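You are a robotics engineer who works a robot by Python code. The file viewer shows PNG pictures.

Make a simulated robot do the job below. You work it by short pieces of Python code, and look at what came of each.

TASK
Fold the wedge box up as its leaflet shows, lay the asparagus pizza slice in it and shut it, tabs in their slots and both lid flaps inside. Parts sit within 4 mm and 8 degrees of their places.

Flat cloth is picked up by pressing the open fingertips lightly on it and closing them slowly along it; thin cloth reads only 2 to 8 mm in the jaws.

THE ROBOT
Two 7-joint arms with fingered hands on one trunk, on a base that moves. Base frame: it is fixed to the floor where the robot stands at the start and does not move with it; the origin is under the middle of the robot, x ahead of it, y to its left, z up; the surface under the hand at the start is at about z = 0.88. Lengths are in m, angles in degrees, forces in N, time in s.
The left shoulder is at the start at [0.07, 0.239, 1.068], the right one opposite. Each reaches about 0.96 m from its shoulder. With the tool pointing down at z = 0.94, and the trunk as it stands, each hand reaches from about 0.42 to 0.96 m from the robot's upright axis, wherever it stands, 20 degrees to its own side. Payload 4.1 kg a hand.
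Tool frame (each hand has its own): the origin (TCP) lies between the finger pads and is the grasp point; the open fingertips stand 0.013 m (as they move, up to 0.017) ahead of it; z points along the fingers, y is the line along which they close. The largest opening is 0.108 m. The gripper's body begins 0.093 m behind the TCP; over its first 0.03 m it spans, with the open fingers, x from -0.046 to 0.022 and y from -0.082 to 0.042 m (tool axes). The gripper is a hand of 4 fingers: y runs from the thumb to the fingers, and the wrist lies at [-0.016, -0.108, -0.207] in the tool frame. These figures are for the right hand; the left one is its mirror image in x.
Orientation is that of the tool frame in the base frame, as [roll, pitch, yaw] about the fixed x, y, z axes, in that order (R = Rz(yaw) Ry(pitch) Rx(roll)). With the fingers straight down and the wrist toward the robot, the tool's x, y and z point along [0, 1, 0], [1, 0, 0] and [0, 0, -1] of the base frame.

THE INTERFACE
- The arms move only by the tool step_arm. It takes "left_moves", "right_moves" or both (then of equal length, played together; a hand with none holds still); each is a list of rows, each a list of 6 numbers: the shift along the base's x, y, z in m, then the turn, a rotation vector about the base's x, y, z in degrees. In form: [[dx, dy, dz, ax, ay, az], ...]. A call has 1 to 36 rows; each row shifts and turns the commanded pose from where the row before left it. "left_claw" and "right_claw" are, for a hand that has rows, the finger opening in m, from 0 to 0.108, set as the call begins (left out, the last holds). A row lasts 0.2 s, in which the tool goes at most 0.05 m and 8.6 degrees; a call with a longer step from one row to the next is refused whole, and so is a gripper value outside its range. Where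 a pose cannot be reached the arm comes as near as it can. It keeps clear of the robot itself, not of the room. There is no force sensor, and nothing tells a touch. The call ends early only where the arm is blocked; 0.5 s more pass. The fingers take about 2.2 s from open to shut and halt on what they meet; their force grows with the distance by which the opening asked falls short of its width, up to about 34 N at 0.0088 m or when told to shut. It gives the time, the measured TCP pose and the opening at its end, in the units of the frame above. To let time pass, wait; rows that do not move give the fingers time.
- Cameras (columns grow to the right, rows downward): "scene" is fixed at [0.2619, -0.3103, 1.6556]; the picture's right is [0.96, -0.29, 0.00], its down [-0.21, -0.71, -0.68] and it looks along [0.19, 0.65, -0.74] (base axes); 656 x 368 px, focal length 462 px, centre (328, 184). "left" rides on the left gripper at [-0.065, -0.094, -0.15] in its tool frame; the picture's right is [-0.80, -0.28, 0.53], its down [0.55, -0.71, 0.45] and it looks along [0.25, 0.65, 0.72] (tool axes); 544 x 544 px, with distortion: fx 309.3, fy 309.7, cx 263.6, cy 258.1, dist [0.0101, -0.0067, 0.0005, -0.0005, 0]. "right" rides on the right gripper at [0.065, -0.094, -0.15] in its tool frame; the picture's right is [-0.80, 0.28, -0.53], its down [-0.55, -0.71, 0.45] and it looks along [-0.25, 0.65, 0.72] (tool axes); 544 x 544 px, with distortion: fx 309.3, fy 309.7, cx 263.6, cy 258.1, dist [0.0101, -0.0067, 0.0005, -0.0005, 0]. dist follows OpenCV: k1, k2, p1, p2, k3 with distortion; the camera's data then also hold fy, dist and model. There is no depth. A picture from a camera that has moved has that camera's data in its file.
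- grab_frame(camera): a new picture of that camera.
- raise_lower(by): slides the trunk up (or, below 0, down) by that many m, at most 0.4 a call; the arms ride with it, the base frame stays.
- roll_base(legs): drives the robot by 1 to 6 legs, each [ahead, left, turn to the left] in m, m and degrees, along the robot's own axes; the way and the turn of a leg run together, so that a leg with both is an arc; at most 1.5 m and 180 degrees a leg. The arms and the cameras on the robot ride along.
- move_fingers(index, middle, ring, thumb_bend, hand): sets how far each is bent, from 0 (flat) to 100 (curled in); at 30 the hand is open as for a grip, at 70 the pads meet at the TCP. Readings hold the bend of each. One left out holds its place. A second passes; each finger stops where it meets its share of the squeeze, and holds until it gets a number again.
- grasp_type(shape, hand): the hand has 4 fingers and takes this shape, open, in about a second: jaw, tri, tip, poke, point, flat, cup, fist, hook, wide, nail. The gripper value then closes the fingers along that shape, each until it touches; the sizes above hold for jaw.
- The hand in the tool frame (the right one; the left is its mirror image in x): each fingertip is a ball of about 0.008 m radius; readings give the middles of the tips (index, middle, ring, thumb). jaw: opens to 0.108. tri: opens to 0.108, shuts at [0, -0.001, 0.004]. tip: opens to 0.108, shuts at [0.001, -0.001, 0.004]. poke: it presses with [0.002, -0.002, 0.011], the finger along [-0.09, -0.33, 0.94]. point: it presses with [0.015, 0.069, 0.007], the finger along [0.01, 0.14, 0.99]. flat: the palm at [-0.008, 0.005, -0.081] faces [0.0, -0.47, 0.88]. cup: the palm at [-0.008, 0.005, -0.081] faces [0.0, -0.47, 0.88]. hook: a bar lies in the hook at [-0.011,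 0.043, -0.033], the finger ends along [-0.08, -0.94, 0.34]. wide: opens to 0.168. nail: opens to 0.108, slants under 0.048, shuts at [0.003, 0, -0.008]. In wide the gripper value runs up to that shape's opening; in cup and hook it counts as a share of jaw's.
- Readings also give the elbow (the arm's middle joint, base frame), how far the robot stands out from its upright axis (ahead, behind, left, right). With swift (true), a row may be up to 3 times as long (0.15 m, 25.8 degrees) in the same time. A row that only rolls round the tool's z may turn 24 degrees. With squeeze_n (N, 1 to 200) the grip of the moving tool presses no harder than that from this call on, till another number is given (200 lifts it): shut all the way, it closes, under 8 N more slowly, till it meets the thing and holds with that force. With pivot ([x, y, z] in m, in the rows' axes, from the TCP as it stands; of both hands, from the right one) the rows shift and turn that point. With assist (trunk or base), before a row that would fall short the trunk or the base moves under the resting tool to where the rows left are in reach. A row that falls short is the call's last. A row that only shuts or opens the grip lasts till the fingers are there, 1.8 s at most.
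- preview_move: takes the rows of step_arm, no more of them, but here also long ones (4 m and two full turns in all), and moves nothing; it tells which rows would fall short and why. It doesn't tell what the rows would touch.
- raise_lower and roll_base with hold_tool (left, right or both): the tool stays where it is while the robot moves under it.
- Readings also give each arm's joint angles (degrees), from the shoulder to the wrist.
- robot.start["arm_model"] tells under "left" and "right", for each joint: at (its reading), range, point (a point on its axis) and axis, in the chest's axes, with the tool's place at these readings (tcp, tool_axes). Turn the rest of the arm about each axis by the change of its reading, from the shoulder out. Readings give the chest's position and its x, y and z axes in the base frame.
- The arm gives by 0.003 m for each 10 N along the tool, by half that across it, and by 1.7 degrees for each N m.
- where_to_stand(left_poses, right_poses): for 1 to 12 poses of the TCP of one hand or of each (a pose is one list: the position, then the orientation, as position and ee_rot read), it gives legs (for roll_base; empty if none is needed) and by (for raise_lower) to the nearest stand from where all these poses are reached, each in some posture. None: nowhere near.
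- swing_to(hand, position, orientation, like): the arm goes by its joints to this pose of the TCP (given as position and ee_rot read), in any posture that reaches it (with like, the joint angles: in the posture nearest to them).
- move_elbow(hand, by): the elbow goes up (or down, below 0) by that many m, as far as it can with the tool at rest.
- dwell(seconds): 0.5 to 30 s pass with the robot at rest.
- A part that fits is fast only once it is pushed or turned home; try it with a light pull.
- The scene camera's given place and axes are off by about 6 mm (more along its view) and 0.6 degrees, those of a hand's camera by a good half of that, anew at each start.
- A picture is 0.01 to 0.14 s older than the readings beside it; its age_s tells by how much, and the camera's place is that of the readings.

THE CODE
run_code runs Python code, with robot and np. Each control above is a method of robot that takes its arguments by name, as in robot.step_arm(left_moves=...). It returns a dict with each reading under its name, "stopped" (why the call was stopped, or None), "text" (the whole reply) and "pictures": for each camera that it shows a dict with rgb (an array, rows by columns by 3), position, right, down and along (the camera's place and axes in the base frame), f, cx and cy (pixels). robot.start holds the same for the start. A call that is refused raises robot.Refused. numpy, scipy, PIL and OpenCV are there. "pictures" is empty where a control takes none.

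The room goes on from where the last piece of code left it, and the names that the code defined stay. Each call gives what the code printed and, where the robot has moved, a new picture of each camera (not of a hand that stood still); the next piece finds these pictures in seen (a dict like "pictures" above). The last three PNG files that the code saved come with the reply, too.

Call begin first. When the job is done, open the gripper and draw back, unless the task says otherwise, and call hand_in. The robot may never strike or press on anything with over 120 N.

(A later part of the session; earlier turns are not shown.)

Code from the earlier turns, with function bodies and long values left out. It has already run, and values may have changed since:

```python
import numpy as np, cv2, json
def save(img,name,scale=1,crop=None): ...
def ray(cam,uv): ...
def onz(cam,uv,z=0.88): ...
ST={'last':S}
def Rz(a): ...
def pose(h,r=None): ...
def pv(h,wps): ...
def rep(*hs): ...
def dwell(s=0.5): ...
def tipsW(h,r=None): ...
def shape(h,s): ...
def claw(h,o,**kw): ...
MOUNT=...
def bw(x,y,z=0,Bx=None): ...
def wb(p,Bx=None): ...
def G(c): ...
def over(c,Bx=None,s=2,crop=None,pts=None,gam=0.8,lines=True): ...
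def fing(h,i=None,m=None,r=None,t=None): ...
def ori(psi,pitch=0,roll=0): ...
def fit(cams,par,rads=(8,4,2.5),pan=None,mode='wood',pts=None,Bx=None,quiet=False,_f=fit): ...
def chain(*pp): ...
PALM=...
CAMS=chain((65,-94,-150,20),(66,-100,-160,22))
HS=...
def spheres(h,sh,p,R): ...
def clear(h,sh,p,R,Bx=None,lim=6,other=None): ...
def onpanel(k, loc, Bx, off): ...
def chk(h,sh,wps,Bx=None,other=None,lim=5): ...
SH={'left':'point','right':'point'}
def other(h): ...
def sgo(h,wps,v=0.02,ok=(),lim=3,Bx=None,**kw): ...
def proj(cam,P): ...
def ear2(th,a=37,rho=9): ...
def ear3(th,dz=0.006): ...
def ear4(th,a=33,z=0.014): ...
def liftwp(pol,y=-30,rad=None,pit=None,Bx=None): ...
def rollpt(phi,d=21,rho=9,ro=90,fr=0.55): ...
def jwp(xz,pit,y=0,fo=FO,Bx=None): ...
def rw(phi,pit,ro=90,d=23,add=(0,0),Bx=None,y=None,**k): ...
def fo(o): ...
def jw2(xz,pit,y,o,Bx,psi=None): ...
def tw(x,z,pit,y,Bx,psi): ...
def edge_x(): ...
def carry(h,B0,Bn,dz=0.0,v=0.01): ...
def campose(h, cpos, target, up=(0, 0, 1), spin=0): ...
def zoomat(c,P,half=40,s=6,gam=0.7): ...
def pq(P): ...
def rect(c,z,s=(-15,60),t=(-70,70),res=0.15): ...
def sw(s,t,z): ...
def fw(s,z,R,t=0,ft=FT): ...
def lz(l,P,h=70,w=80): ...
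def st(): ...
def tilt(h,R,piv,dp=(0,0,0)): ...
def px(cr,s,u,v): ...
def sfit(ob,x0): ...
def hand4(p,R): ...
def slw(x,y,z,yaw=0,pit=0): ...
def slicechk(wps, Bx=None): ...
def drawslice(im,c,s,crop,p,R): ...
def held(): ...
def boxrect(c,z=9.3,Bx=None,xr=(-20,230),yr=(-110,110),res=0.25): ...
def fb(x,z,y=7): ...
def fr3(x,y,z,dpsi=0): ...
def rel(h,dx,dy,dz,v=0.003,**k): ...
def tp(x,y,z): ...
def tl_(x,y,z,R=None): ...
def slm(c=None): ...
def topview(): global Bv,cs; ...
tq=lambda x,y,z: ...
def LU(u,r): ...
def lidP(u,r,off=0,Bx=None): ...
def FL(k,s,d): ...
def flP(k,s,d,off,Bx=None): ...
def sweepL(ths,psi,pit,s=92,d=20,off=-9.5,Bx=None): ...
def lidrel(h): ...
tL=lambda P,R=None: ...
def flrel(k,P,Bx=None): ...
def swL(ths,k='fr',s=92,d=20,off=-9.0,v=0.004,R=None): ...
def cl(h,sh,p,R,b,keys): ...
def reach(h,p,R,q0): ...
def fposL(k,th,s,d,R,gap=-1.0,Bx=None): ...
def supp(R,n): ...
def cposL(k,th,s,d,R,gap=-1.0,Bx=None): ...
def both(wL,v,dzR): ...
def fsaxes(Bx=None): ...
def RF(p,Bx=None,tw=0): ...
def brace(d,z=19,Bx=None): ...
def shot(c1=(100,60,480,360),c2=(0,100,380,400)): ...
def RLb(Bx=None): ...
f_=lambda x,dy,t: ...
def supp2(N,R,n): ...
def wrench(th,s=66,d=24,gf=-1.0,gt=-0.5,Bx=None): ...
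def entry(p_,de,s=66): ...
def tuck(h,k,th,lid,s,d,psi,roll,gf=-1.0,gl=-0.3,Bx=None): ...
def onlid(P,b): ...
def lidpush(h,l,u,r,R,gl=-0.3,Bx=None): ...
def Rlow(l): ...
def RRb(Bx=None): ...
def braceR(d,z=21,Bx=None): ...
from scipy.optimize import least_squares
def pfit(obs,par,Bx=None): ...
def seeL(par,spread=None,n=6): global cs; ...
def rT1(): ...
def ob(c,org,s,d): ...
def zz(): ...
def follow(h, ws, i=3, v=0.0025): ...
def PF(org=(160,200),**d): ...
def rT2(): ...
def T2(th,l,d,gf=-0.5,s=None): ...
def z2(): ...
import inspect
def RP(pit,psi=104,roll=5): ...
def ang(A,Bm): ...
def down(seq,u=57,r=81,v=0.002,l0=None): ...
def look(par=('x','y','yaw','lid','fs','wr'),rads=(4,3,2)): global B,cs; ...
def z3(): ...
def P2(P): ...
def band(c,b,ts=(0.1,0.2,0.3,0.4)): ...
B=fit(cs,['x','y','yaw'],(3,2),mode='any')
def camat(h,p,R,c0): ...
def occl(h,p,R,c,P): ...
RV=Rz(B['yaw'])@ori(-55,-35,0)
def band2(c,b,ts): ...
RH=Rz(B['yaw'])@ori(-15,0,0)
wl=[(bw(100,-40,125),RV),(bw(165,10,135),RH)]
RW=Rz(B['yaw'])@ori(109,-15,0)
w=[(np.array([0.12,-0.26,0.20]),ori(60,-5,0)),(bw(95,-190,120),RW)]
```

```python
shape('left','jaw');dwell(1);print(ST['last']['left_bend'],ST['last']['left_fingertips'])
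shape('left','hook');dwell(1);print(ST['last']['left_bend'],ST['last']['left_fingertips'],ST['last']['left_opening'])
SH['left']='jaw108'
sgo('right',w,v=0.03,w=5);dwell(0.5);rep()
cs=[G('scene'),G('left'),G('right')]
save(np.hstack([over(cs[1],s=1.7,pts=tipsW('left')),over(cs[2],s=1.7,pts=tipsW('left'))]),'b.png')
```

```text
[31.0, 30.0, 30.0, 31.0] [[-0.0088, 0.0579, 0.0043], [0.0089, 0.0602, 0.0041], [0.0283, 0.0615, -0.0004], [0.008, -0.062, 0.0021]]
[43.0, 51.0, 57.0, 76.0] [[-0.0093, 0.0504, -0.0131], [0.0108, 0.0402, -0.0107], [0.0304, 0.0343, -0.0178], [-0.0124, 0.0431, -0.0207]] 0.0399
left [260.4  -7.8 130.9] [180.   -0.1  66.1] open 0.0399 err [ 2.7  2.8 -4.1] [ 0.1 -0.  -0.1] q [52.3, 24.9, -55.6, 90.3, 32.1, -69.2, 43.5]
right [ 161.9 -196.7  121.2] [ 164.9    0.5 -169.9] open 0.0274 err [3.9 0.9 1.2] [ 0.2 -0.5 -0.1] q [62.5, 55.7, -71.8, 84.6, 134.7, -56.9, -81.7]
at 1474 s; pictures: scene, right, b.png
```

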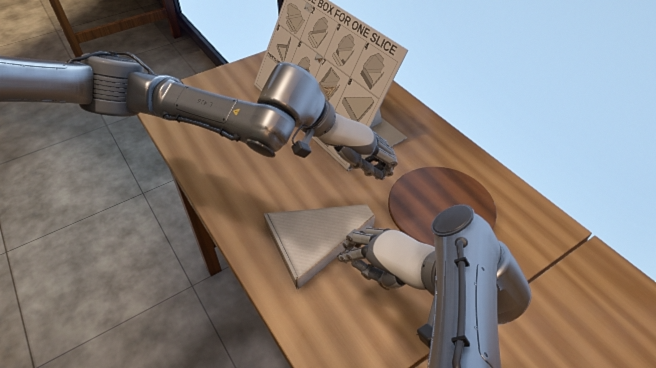

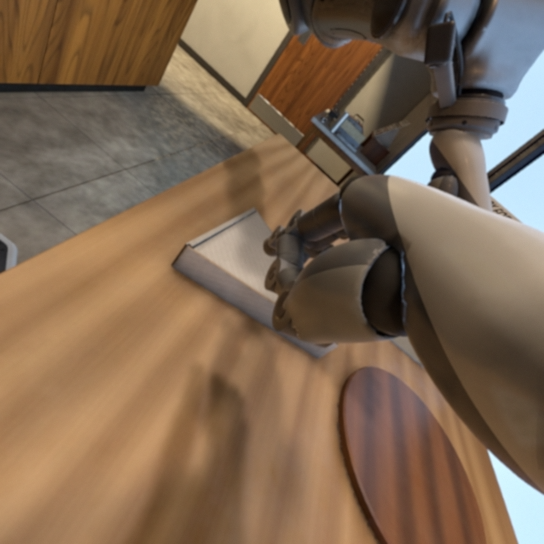

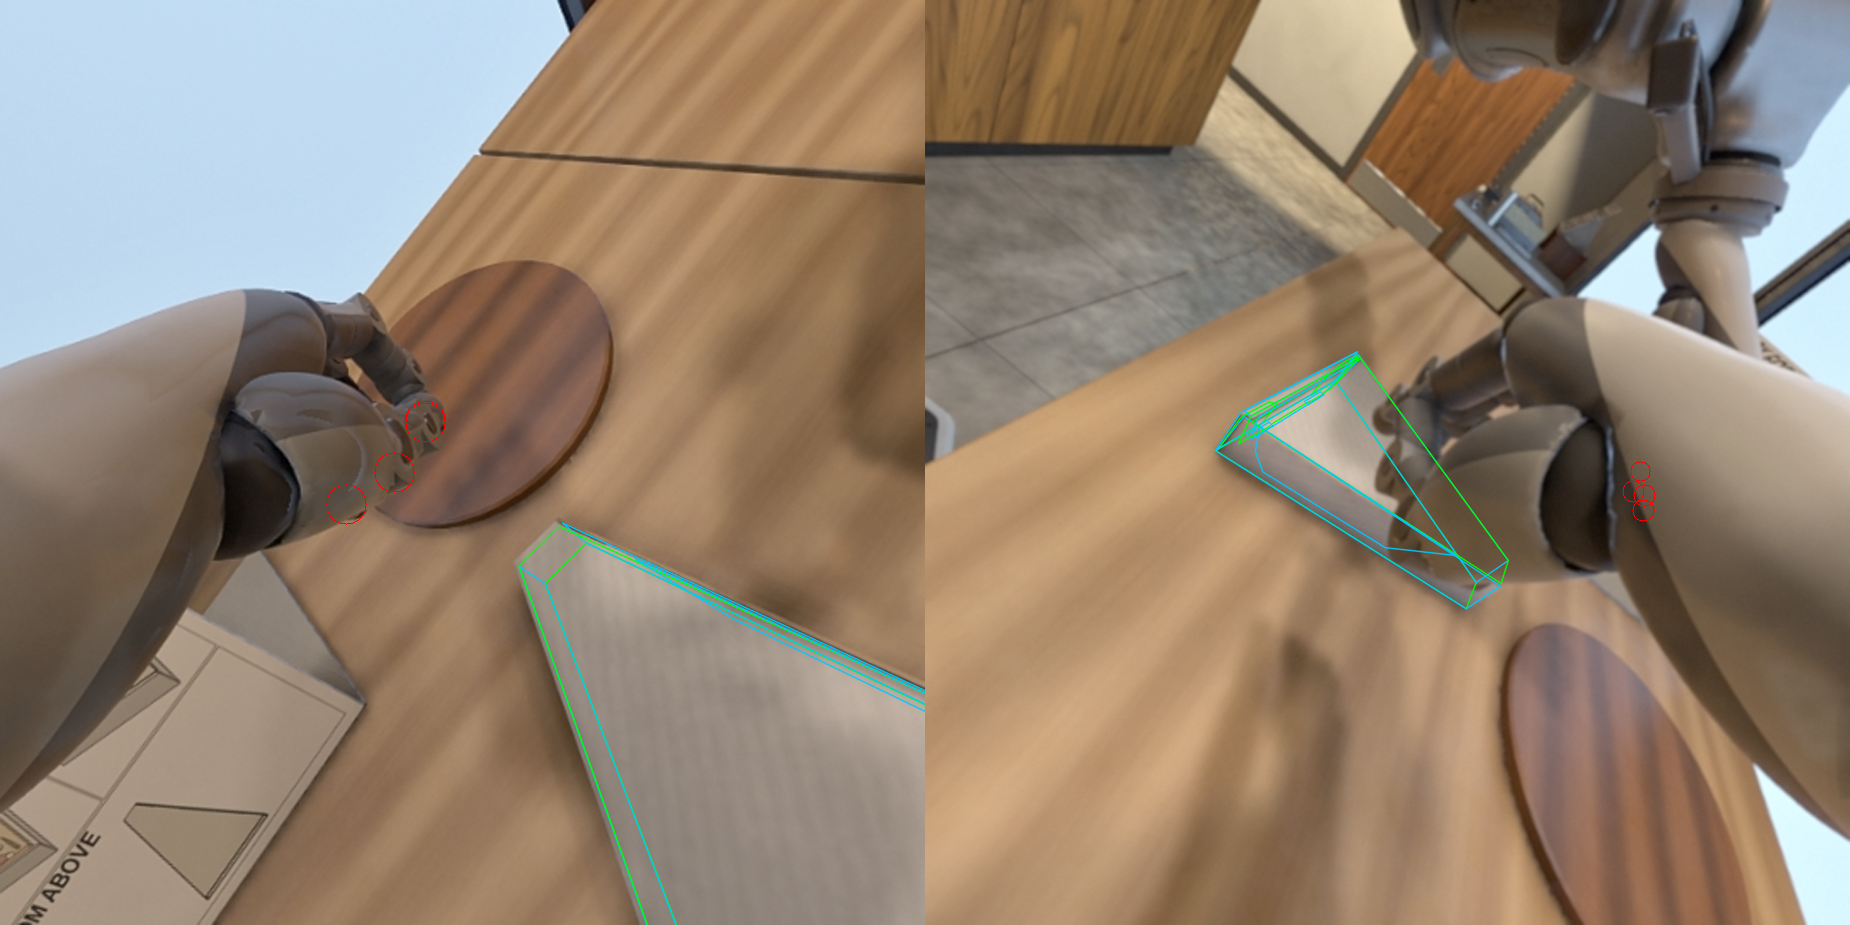

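```python
fing('left',t=10);dwell(1);print(ST['last']['left_bend'],ST['last']['left_fingertips'])
fing('left',m=10,r=10);dwell(1);print(ST['last']['left_bend'],ST['last']['left_fingertips'])
RS=Rz(B['yaw'])@ori(55,-25,0)
w=[(bw(200,-190,120),RS)]
print(pv('right',w));sgo('right',w,v=0.03,w=5);dwell(0.5);rep()
cs=[G('scene'),G('left'),G('right')]
save(np.hstack([over(cs[1],s=1.7,pts=tipsW('left')),over(cs[2],s=1.7,pts=tipsW('left'))]),'b.png')
```

```text
[59.0, 52.0, 57.0, 31.0] [[-0.0095, 0.0356, -0.0171], [0.0108, 0.0402, -0.0107], [0.0304, 0.0343, -0.0178], [-0.004, 0.0098, 0.0004]]
[59.0, 30.0, 37.0, 6.0] [[-0.0095, 0.0356, -0.0171], [0.0103, 0.063, -0.0046], [0.0295, 0.055, -0.0112], [0.0082, -0.075, -0.0043]]
every row is in reach
left [260.2  -7.9 131. ] [180.   -0.1  66.1] open 0.1007 err [ 2.5  2.7 -4. ] [ 0.1 -0.  -0.1] q [52.1, 24.7, -55.8, 90.0, 31.9, -68.8, 43.5]
right [ 264.4 -213.5  121.4] [155.3   0.3 136.4] open 0.0283 err [2.6 0.1 1.4] [-0.4 -0.   0.2] q [72.4, 59.7, -96.7, 94.1, 138.0, 4.3, -49.9]
at 1482 s; pictures: scene, right, left, b.png
```

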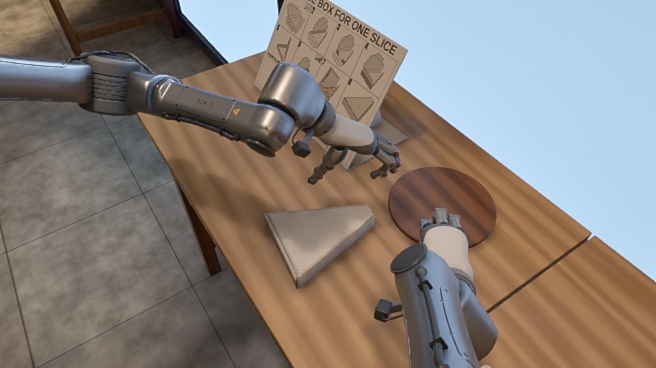

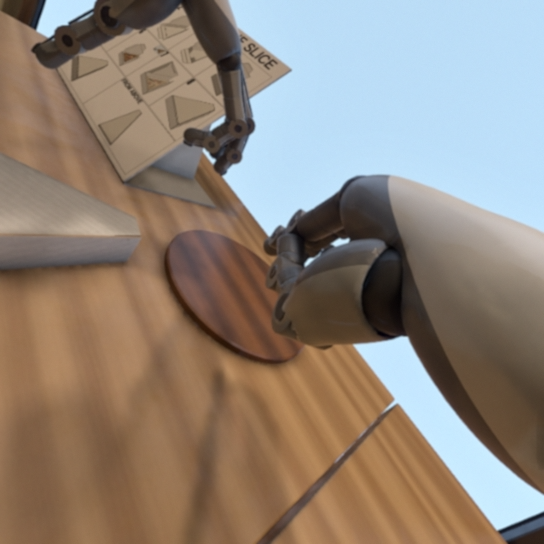

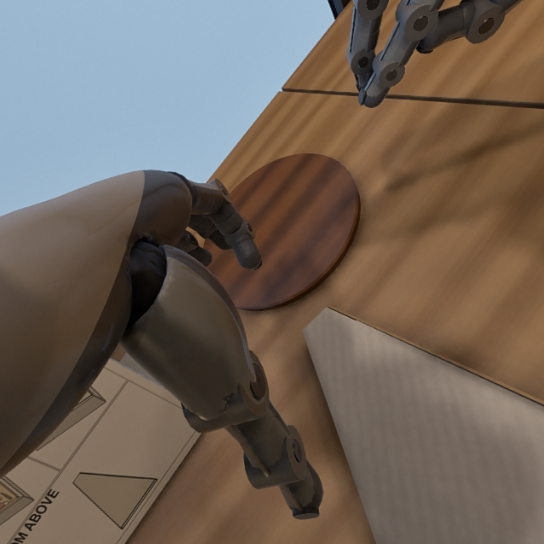

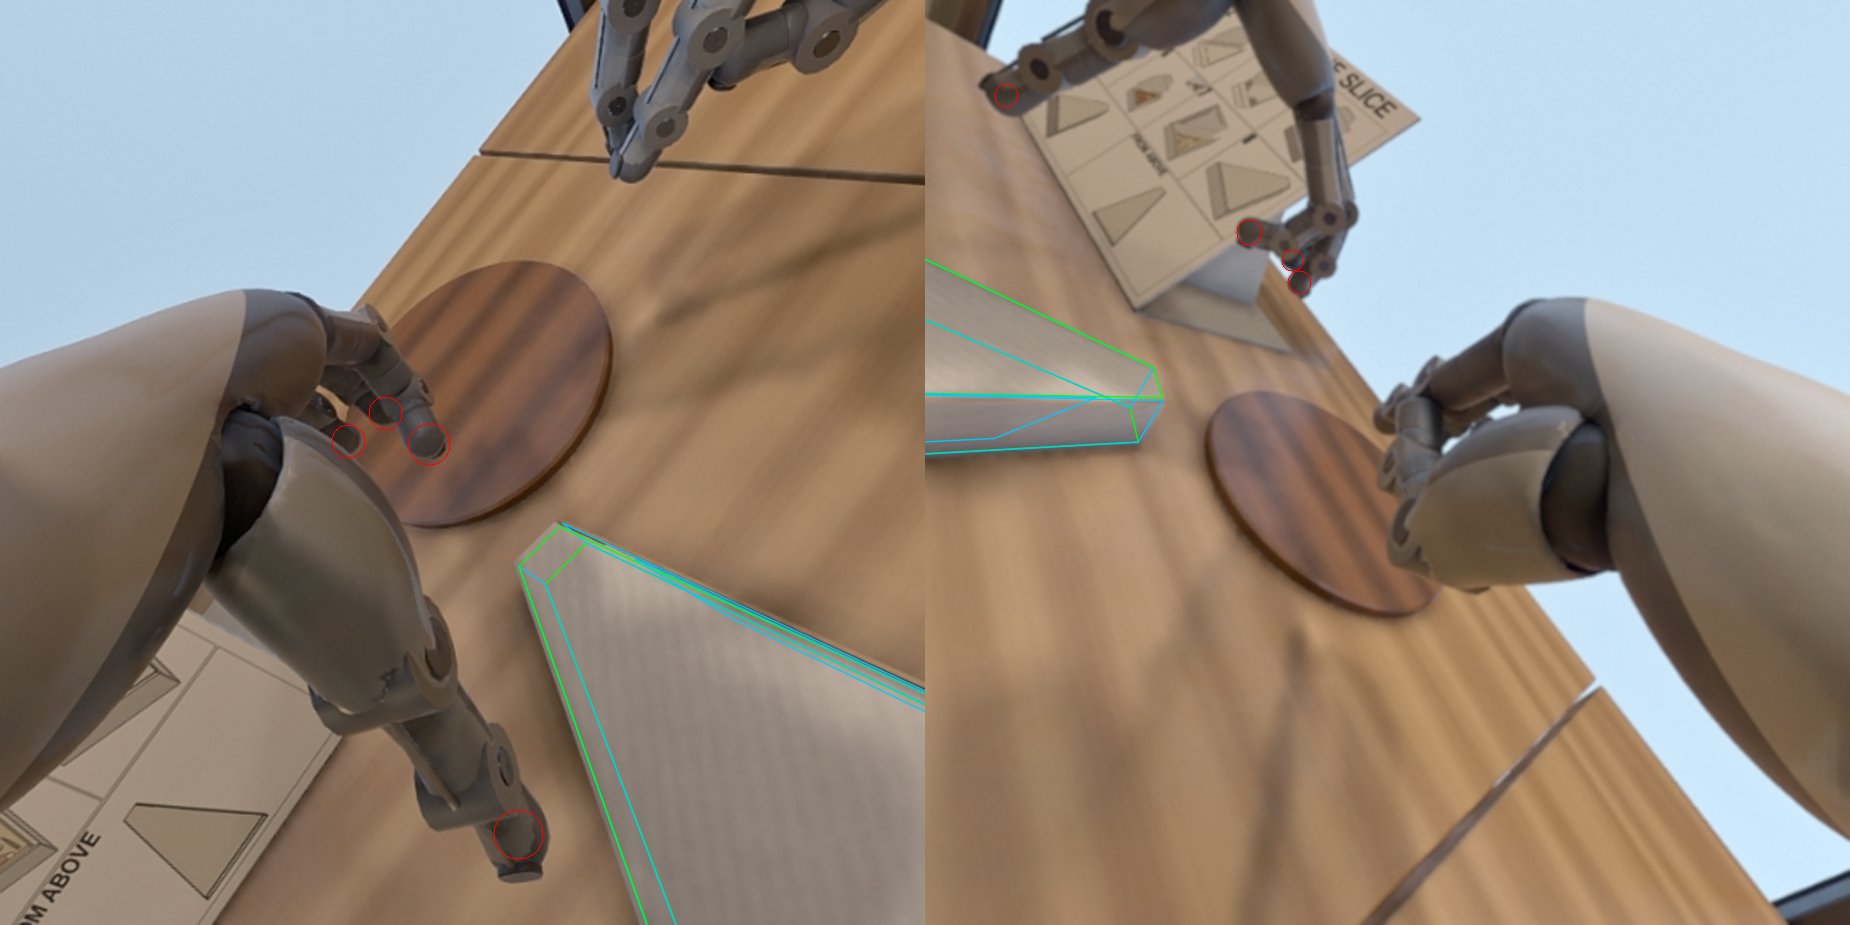

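```python
p,R=pose('left');c=cs[2]
def ontool(c,uv,xt):
    d=ray(c,*uv) if len(inspect.signature(ray).parameters)==3 else ray(c,uv)
    d=np.array(d).reshape(-1)[-3:];o=R.T@(c['position']-p);d=R.T@d;t=(xt-o[0])/d[0];return np.round((o+t*d)*1000,1)
for n,uv,xt in(('MCP',(230,60),-0.008),('PIP',(236,128),-0.0095),('DIP',(210.6,144),-0.0095),('tip',(191,136.5),-0.0095),('thDIP',(67.6,40.5),0.007),('thPIP',(105,14),0.006),('thnail',(33,48),0.008)): print(n,ontool(c,uv,xt))
print(ST['last']['left_bend'],ST['last']['left_fingertips'])
fing('left',m=42,r=42);dwell(1);print(ST['last']['left_bend'],ST['last']['left_fingertips'])
cs=[G('scene'),G('left'),G('right')]
save(np.hstack([over(cs[1],s=3,crop=(120,150,400,430),pts=tipsW('left'),lines=False),over(cs[2],s=3,crop=(0,0,300,280),pts=tipsW('left'),lines=False)]),'b.png')
```

```text
MCP [ -8.   31.6 -86.5]
PIP [ -9.5  65.4 -46.5]
DIP [ -9.5  54.  -21.5]
tip [ -9.5  36.  -17.4]
thDIP [  7.  -70.  -23.5]
thPIP [  6.  -55.3 -54.8]
thnail [  8.  -87.3  -4.4]
[59.0, 21.0, 23.0, 12.0] [[-0.0095, 0.0356, -0.0171], [0.011, 0.0799, -0.0031], [0.0305, 0.0745, -0.0074], [0.0088, -0.0781, -0.0051]]
[59.0, 42.0, 42.0, 11.0] [[-0.0095, 0.0356, -0.0171], [0.0093, 0.0452, 0.0048], [0.0274, 0.0461, 0.0005], [0.0087, -0.0779, -0.004]]
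at 1484 s; pictures: scene, b.png
```

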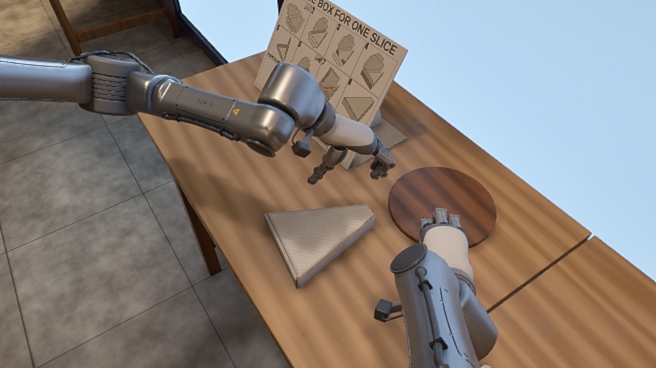

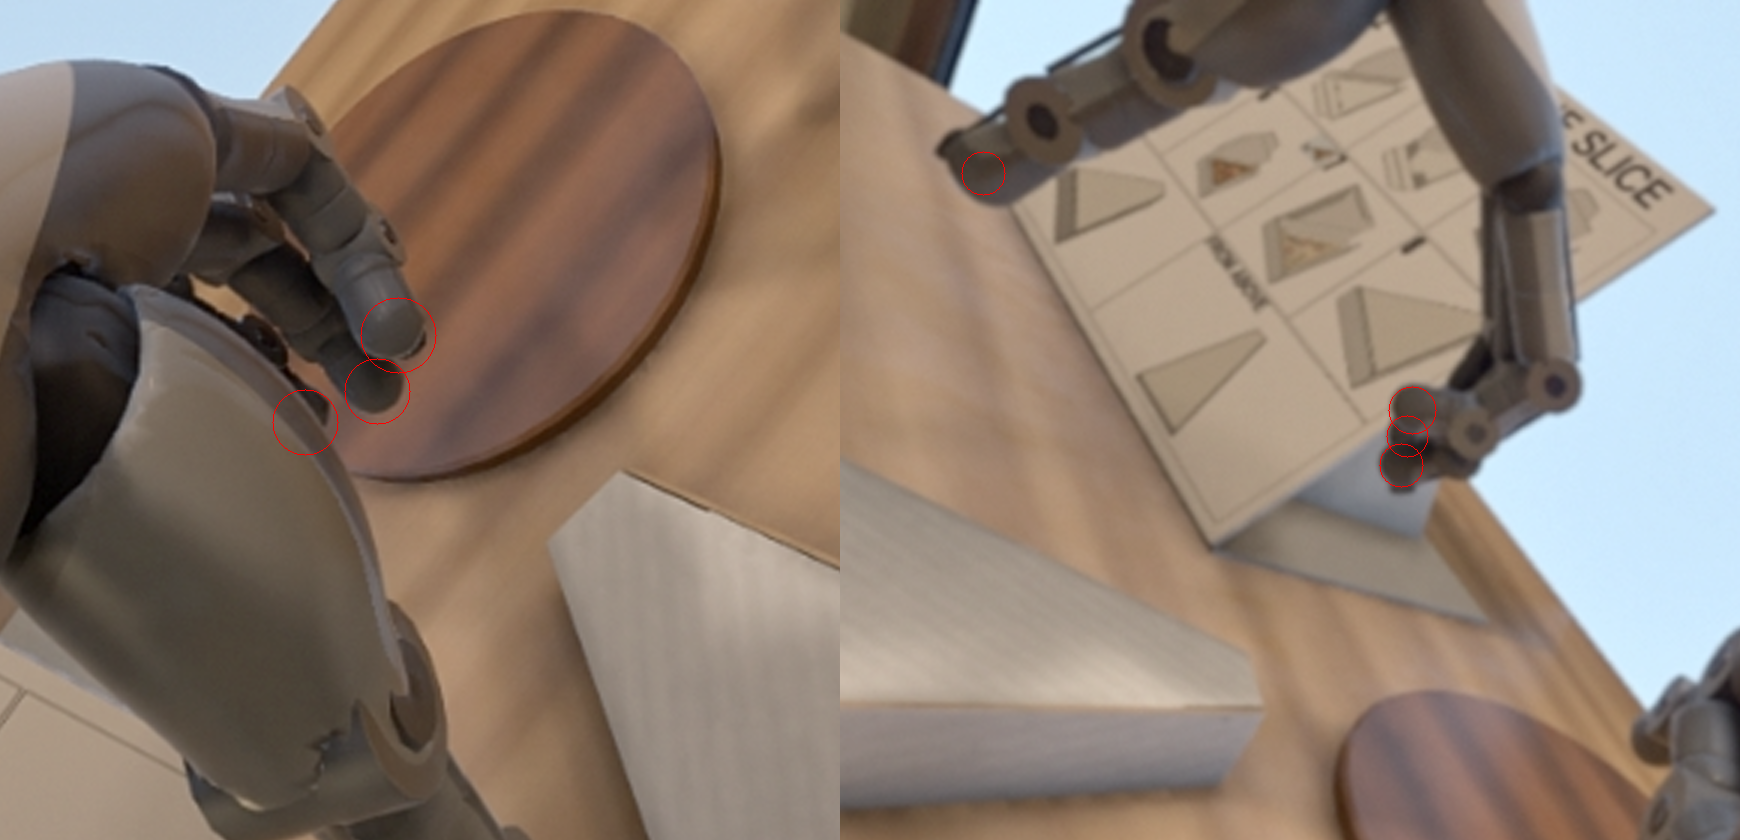

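```python
fing('left',m=0,r=0,t=0);dwell(2);fing('left',m=0,r=0,t=0);dwell(1);print(ST['last']['left_bend'],ST['last']['left_fingertips'])
cs=[G('scene'),G('left'),G('right')]
save(np.hstack([over(cs[1],s=2,crop=(100,100,500,544),pts=tipsW('left'),lines=False),over(cs[2],s=3,crop=(0,0,330,296),pts=tipsW('left'),lines=False)]),'b.png')
# board height from its rim, seen by both hand cameras
for z in(0.010,0.014,0.018,0.022):
    a=np.array([onz(cs[1],uv,z) for uv in[(310,153),(345,170),(358,205),(340,255),(280,302),(245,305),(270,160)]]).reshape(-1,3)
    b=np.array([onz(cs[2],uv,z) for uv in[(195,230),(170,245),(170,270),(205,320),(275,358),(235,237)]]).reshape(-1,3)
    P=np.vstack([a,b]);o=least_squares(lambda v:np.hypot(P[:,0]-v[0],P[:,1]-v[1])-v[2],[0.44,-0.08,0.1]);print(z,np.round(o.x,3),np.round(np.std(o.fun)*1000,1))
```

```text
[59.0, 1.0, 0.0, 5.0] [[-0.0095, 0.0356, -0.0171], [0.0103, 0.113, -0.0196], [0.0362, 0.1049, -0.0256], [0.0096, -0.0827, -0.0081]]
0.01 [ 0.452 -0.084  0.118] 2.8
0.014 [ 0.445 -0.086  0.115] 2.6
0.018 [ 0.439 -0.087  0.112] 3.2
0.022 [ 0.432 -0.089  0.109] 4.3
at 1490 s; pictures: scene, left, b.png
```

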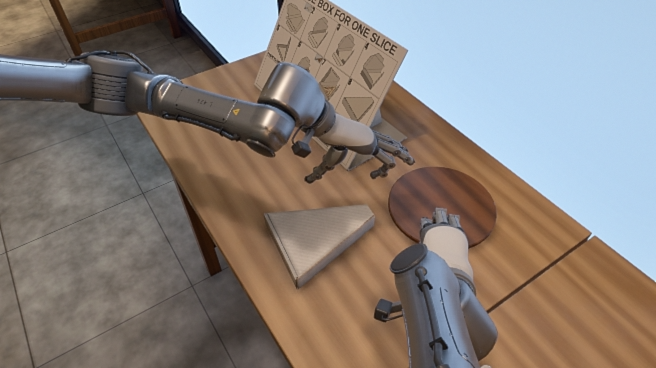

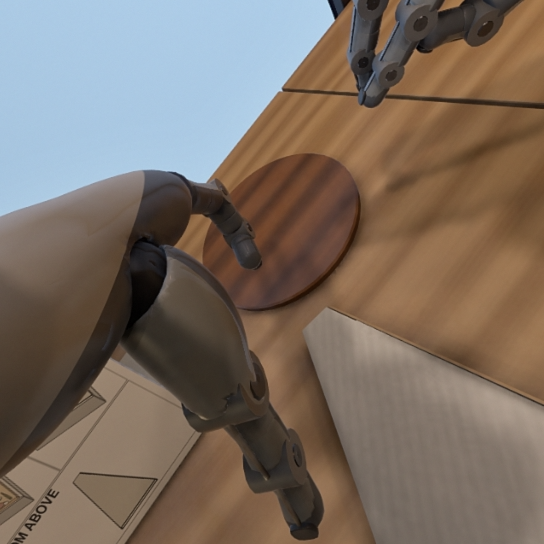

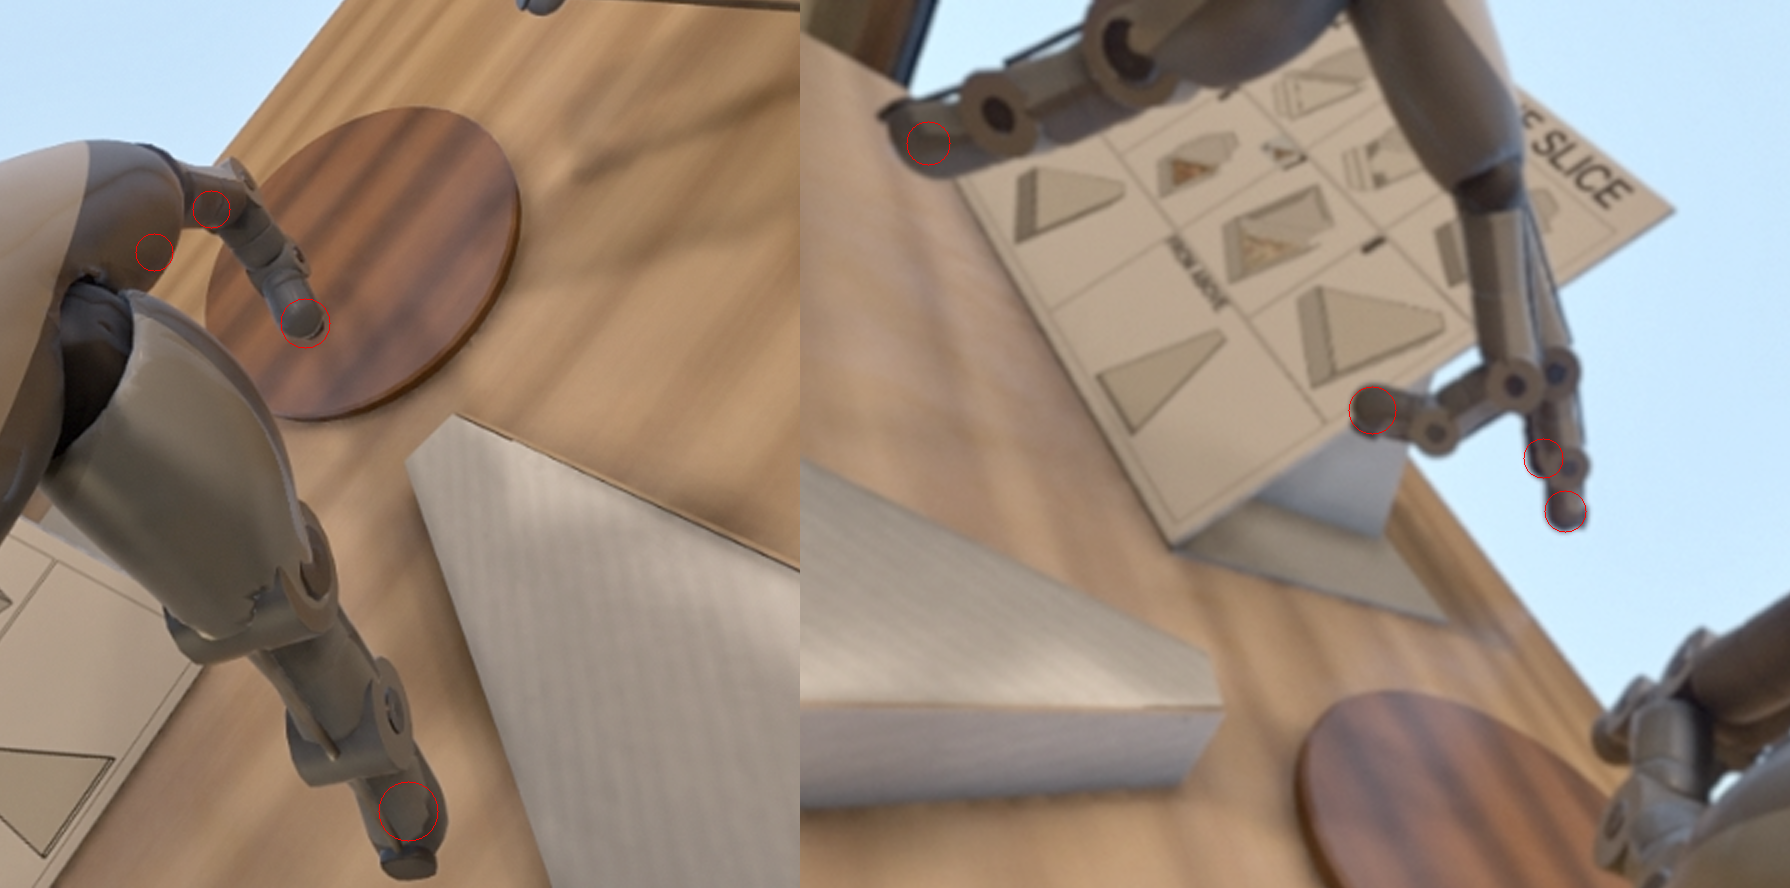

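```python
HS['hk']={'idx':chain((8,32,-86,10),(9.5,65,-46.5,9),(9.5,54,-21.5,8.5),(9.5,35.6,-17.1,8)),
 'mid':np.vstack([chain((-10,35,-85,10),(-10,113,-19.6,8.5)),chain((-27,27,-85,10),(-36,105,-25.6,8.5))]),
 'th':chain((0,-28,-105,19),(-6,-55,-55,15),(-7,-70,-24,12),(-9.6,-83,-8,11))}
SH['left']='hk'
HK=np.array([-0.0095,0.0356,-0.0171])
B['lid']=90.8;B['fs']=91;B['fr']=91
def boardclr(h,p,R):
    m=99
    for k,(c,r) in spheres(h,SH[h],p,R).items():
        q=np.c_[np.maximum(np.hypot(c[:,0]-0.443,c[:,1]+0.086)-0.115,0),np.maximum(c[:,2]-0.016,0)];m=min(m,(np.linalg.norm(q,axis=1)-r).min()*1000)
    return round(m,1)
def hk(x,y,z,R): return (bw(x,y,z)-R@HK,R)
for psi in(-25,-30,-35):
  for pit,ro in((0,0),(0,15),(0,-15),(-2,-20),(2,-20)):
    R=Rz(B['yaw'])@ori(psi,pit,ro);p,_=hk(198,-1,24,R)
    print(psi,pit,ro,clear('left','hk',p,R,B,14),'board',boardclr('left',p,R),np.round(wb(p+R@MOUNT['left'][0])))
```

```text
-25 0 0 ['idx-base 14', 'idx-wr 3', 'idx-wl 9', 'idx-lid 2', 'th-base 8', 'th-wl -3', 'th-lid -3', 'th-table 4'] board 2.0 [ 57.   4. 157.]
-25 0 15 ['idx-base 14', 'idx-wr 3', 'idx-wl 9', 'idx-lid 2', 'th-base 13', 'th-wl -6', 'th-lid -6', 'th-table 9'] board 7.0 [ 43. -26. 138.]
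-25 0 -15 ['idx-base 14', 'idx-wr 4', 'idx-wl 9', 'idx-lid 2', 'mid-table 12', 'th-base 3', 'th-wl -1', 'th-lid 0', 'th-table -1'] board -4.1 [ 72.  36. 167.]
-25 -2 -20 ['idx-base 14', 'idx-wr 4', 'idx-wl 9', 'idx-lid 2', 'mid-table 10', 'th-base -1', 'th-wl -2', 'th-lid 2', 'th-table -6'] board -5.6 [ 73.  50. 163.]
-25 2 -20 ['idx-base 14', 'idx-wr 4', 'idx-wl 9', 'idx-lid 2', 'mid-table 6', 'th-base 4', 'th-wl -2', 'th-lid 0', 'th-table 2'] board -8.5 [ 82.  46. 172.]
-30 0 0 ['idx-base 14', 'idx-wr 2', 'idx-wl 9', 'idx-lid 2', 'th-wl 5', 'th-lid 5', 'th-table 4'] board 2.0 [ 58.  16. 157.]
-30 0 15 ['idx-base 14', 'idx-wr 1', 'idx-wl 9', 'idx-lid 2', 'th-wl 2', 'th-lid 2', 'th-table 9'] board 7.0 [ 42. -12. 138.]
-30 0 -15 ['idx-base 14', 'idx-wr 3', 'idx-wl 9', 'idx-lid 2', 'mid-table 12', 'th-base 11', 'th-wl 8', 'th-lid 8', 'th-table -1'] board -4.1 [ 76.  47. 167.]
-30 -2 -20 ['idx-base 14', 'idx-wr 3', 'idx-wl 9', 'idx-lid 2', 'mid-table 10', 'th-base 8', 'th-wl 8', 'th-lid 10', 'th-table -6'] board -5.6 [ 78.  60. 163.]
-30 2 -20 ['idx-base 14', 'idx-wr 3', 'idx-wl 9', 'idx-lid 2', 'mid-table 6', 'th-base 12', 'th-wl 8', 'th-lid 9', 'th-table 2'] board -8.5 [ 87.  55. 172.]
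-35 0 0 ['idx-base 14', 'idx-wr 1', 'idx-wl 9', 'idx-lid 2', 'th-wl 13', 'th-lid 13', 'th-table 4'] board 2.0 [ 60.  28. 157.]
-35 0 15 ['idx-base 14', 'idx-wr 0', 'idx-wl 9', 'idx-lid 2', 'th-wl 9', 'th-lid 9', 'th-table 9'] board 7.0 [ 41.   1. 138.]
-35 0 -15 ['idx-base 14', 'idx-wr 2', 'idx-wl 9', 'idx-lid 2', 'mid-table 12', 'th-table -1'] board -4.1 [ 81.  58. 167.]
-35 -2 -20 ['idx-base 14', 'idx-wr 2', 'idx-wl 9', 'idx-lid 2', 'mid-table 10', 'th-table -6'] board -5.6 [ 84.  71. 163.]
-35 2 -20 ['idx-base 14', 'idx-wr 2', 'idx-wl 9', 'idx-lid 2', 'mid-table 6', 'th-table 2'] board -8.5 [ 92.  65. 172.]
at 1490 s; pictures: none, as the robot has not moved
```

```python
RK=Rz(B['yaw'])@ori(-37,0,15)
wl=[hk(218,3,75,RK)]
print(pv('left',wl+[hk(218,3,25,RK),hk(198.5,2,25,RK)]))
for q in[(218,3,25),(208,2,25),(198.5,2,25)]:
    p,_=hk(*q,RK);print(q,clear('left','hk',p,RK,B,14),boardclr('left',p,RK))
sgo('left',wl,v=0.02,w=3);dwell(1);rep()
cs=[G('scene'),G('left'),G('right')]
Bl=dict(B);fit([cs[1]],['x','y','z','yaw'],rads=(8,4,2.5),mode='any',Bx=Bl)
Br=dict(B);fit([cs[2]],['x','y','z','yaw'],rads=(8,4,2.5),mode='any',Bx=Br)
print(np.round(wb(tipsW('left')),1))
save(np.hstack([over(cs[1],Bl,s=1.7,pts=tipsW('left')),over(cs[2],Br,s=3,crop=(0,60,320,368),pts=tipsW('left'))[:925]]) if False else over(cs[1],Bl,s=2,pts=tipsW('left')),'a.png')
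save(over(cs[2],Br,s=3,crop=(0,20,330,320),pts=tipsW('left')),'b.png')
```

```text
every row is in reach
(218, 3, 25) ['idx-wl 12', 'idx-lid 11', 'th-table 10'] 8.0
(208, 2, 25) ['idx-wr 9', 'idx-wl 7', 'idx-lid 4', 'th-table 10'] 8.0
(198.5, 2, 25) ['idx-wr 3', 'idx-wl 6', 'idx-lid 1', 'th-table 10'] 8.0
left [297.3  12.   58. ] [-179.7  -15.2   44.1] open 0.1058 err [ 3.4  2.6 -2.9] [ 0.3  0.1 -0. ] q [53.5, 24.4, -65.4, 77.1, 32.6, -50.7, 19.2]
right [ 264.3 -213.5  121.4] [155.3   0.3 136.4] open 0.0282 err [2.5 0.1 1.4] [-0.4 -0.   0.2] q [72.4, 59.7, -96.7, 94.1, 138.0, 4.3, -50.0]
{'x': 93.2, 'y': 7.6, 'z': 4.5, 'yaw': -8.7} [87]
{'x': 89.7, 'y': -3.9, 'z': 5.9, 'yaw': -8.9} [112]
[[221.    5.9  71.8]
 [294.  -26.5  80.4]
 [301.6  -2.4  91.7]
 [139.1  93.8  68.8]]
at 1493 s; pictures: scene, left, a.png, b.png
```

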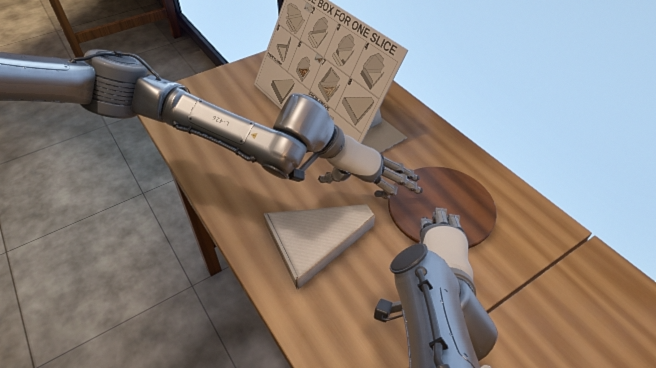

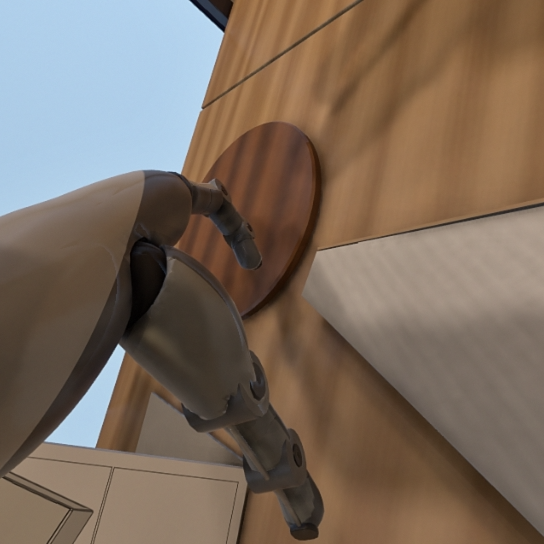

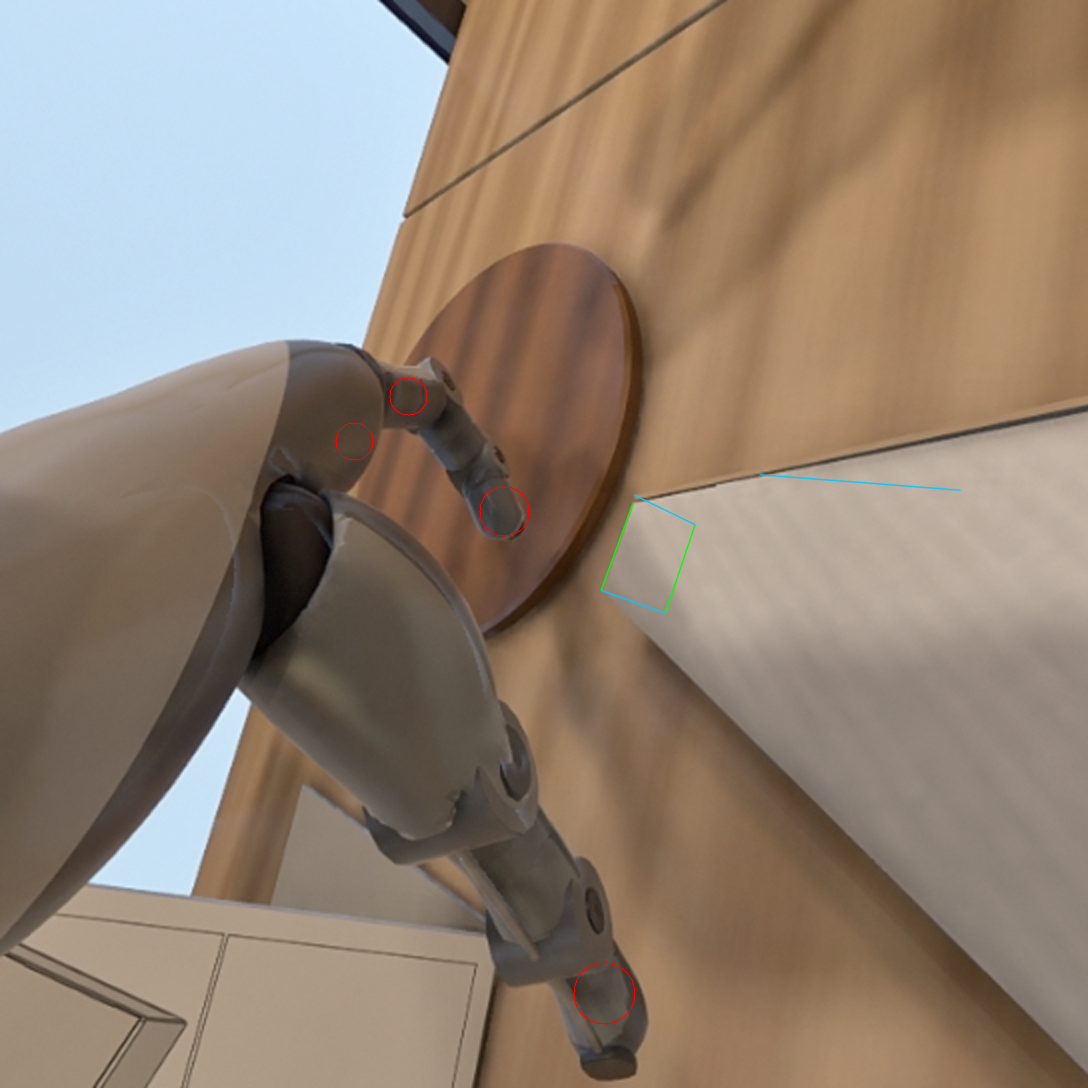

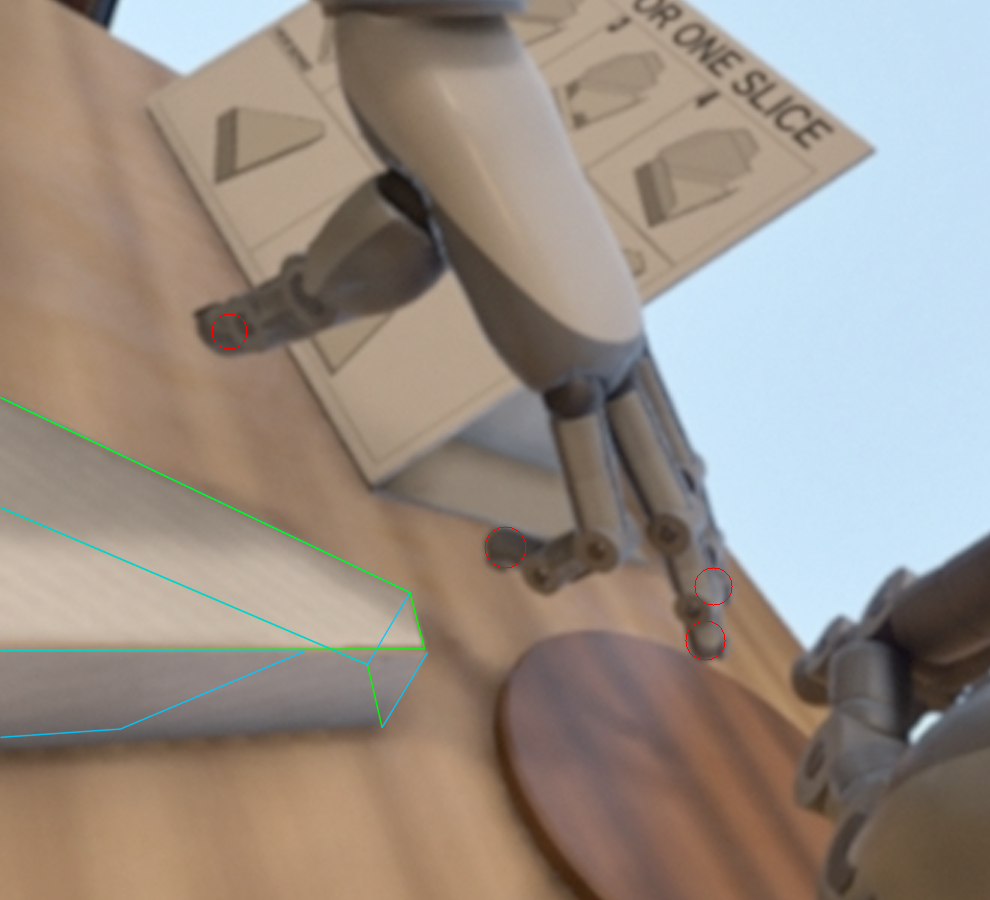

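```python
rel('left',-1,-1,-40,v=0.008);dwell(1);rep('left')
def nose(b): return np.array([lidP(206.8,0,-0.85,b),lidP(221,28,-0.85,b),onpanel('wr',(213.3,-49.8),b,-0.85),bw(202,-17.3,0.5,b)])
def nview():
    global cs
    cs=[G('scene'),G('left'),G('right')]
    T=tipsW('left');print('tips',np.round(wb(T),1).tolist(),ST['last']['left_fingertips'][0])
    ims=[]
    for c in cs[1:]:
        u=proj(c,bw(203,0,28)[None])[0].astype(int);cr=(max(u[0]-70,0),max(u[1]-70,0),max(u[0]-70,0)+140,max(u[1]-70,0)+140);print(cr)
        im=over(c,s=6,crop=cr,pts=T,lines=False).copy()
        for q in proj(c,nose(B)): cv2.circle(im,tuple(int(v) for v in (q-cr[:2]+0.5)*6),3,(0,255,0),-1)
        ims.append(im)
    save(np.hstack(ims),'a.png')
nview()
```

```text
left [294.7   9.6  16.8] [-179.7  -15.2   44.1] open 0.1058 err [ 1.9  1.1 -4.1] [ 0.3  0.1 -0. ] q [51.3, 21.6, -66.3, 71.5, 30.3, -46.4, 18.6]
tips [[218.7, 3.2, 30.6], [291.7, -29.2, 39.2], [299.3, -5.1, 50.5], [136.8, 91.1, 27.6]] [-0.0095, 0.0356, -0.0171]
(np.int64(205), np.int64(188), np.int64(345), np.int64(328))
(np.int64(64), np.int64(161), np.int64(204), np.int64(301))
at 1496 s; pictures: scene, left, a.png
```

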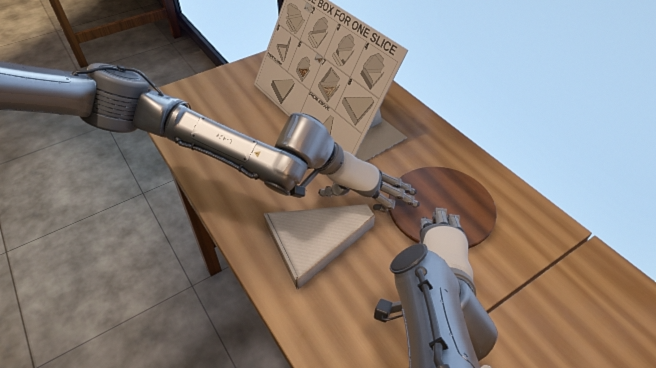

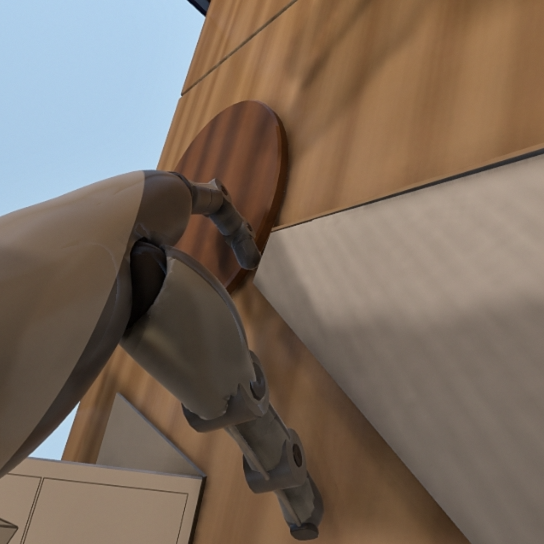

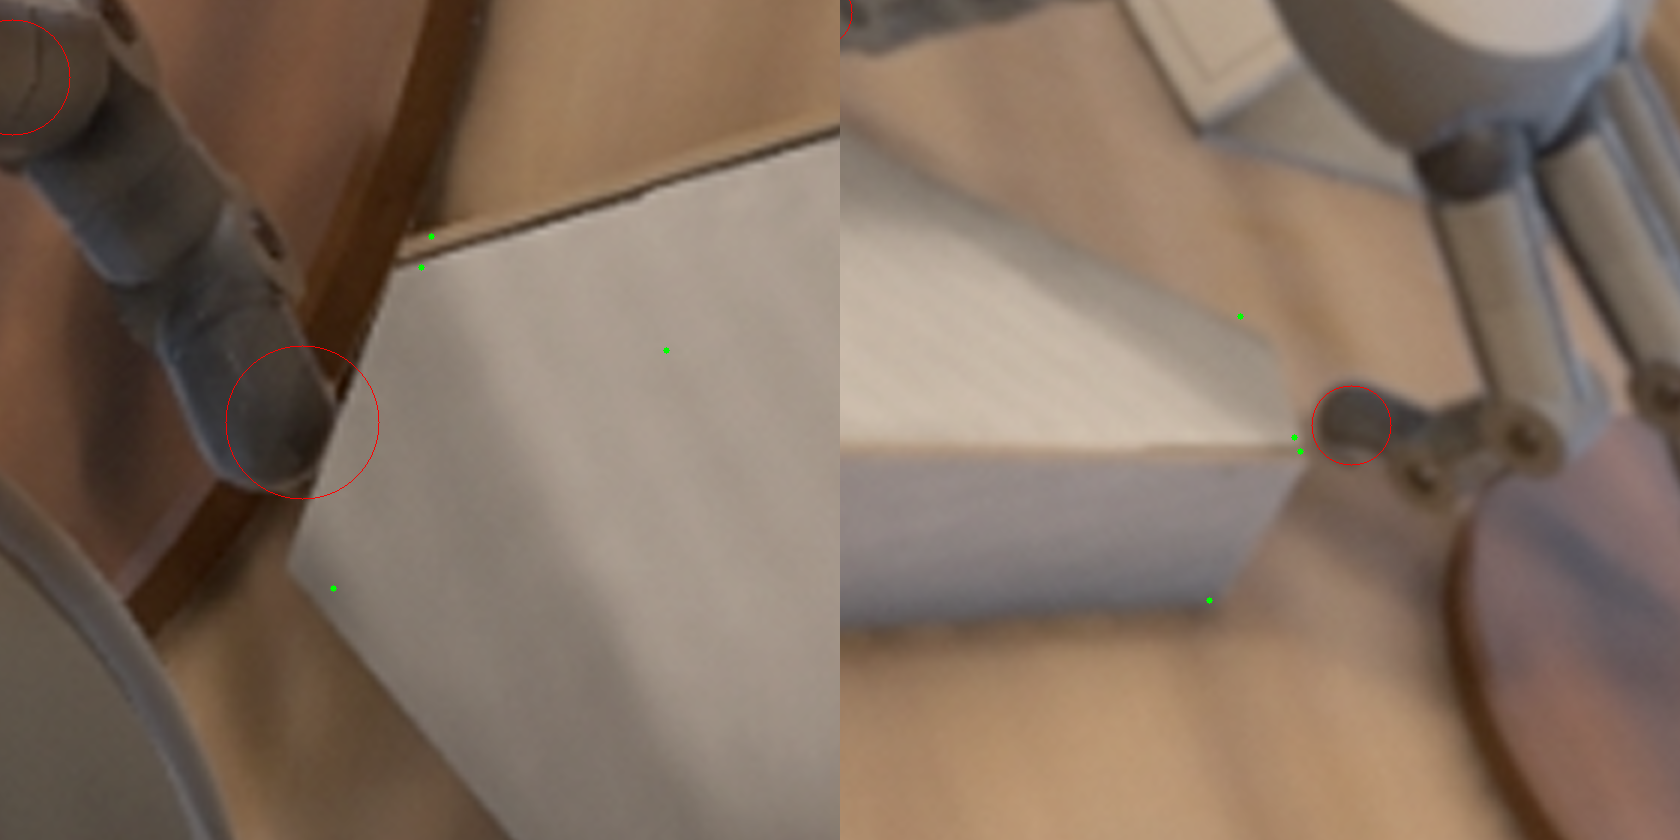

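```python
def tri2(a,b,oa=(205,188),ob_=(64,161),s=6):
    o=[cs[1]['position'],cs[2]['position']];d=[ray(cs[1],(np.array(a)+.5)/s-.5+oa)[0],ray(cs[2],(np.array(b)+.5)/s-.5+ob_)[0]]
    d=[x/np.linalg.norm(x) for x in d];t=np.linalg.lstsq(np.c_[d[0],-d[1]],o[1]-o[0],rcond=None)[0]
    P=o[0]+t[0]*d[0];Q=o[1]+t[1]*d[1];return np.round(wb((P+Q)/2),1),round(np.linalg.norm(P-Q)*1000,1)
print('lid left',tri2((288,567),(435,350)));print('wall end',tri2((403,245),(463,455)));print('tip',tri2((270,425),(512,418)))
print(np.round(wb(nose(B)),1))
```

```text
lid left (array([206.3,  17.1,  34.2]), np.float64(2.8))
wall end (array([204.1, -15.6,  36.1]), np.float64(2.4))
tip (array([219.1,   4.4,  32.7]), np.float64(2.5))
[[197.1  17.5  37.6]
 [201.4 -13.6  36.8]
 [201.9 -16.8  36.6]
 [202.  -17.3   0.5]]
at 1496 s; pictures: none, as the robot has not moved
```

```python
rel('left',0,-1,-9,v=0.002);rel('left',-9,-2,0,v=0.002);dwell(1);rep('left');nview()
```

```text
left [286.5   8.5   8.8] [-179.9  -15.2   44.2] open 0.1058 err [ 3.   1.5 -3.1] [ 0.2 -0.1  0. ] q [49.9, 21.5, -66.3, 72.4, 28.5, -46.5, 19.5]
tips [[210.8, 0.9, 22.8], [283.8, -31.5, 31.6], [291.3, -7.4, 42.8], [128.8, 88.7, 19.3]] [-0.0095, 0.0356, -0.0171]
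(np.int64(182), np.int64(185), np.int64(322), np.int64(325))
(np.int64(64), np.int64(161), np.int64(204), np.int64(301))
at 1500 s; pictures: scene, left, a.png
```

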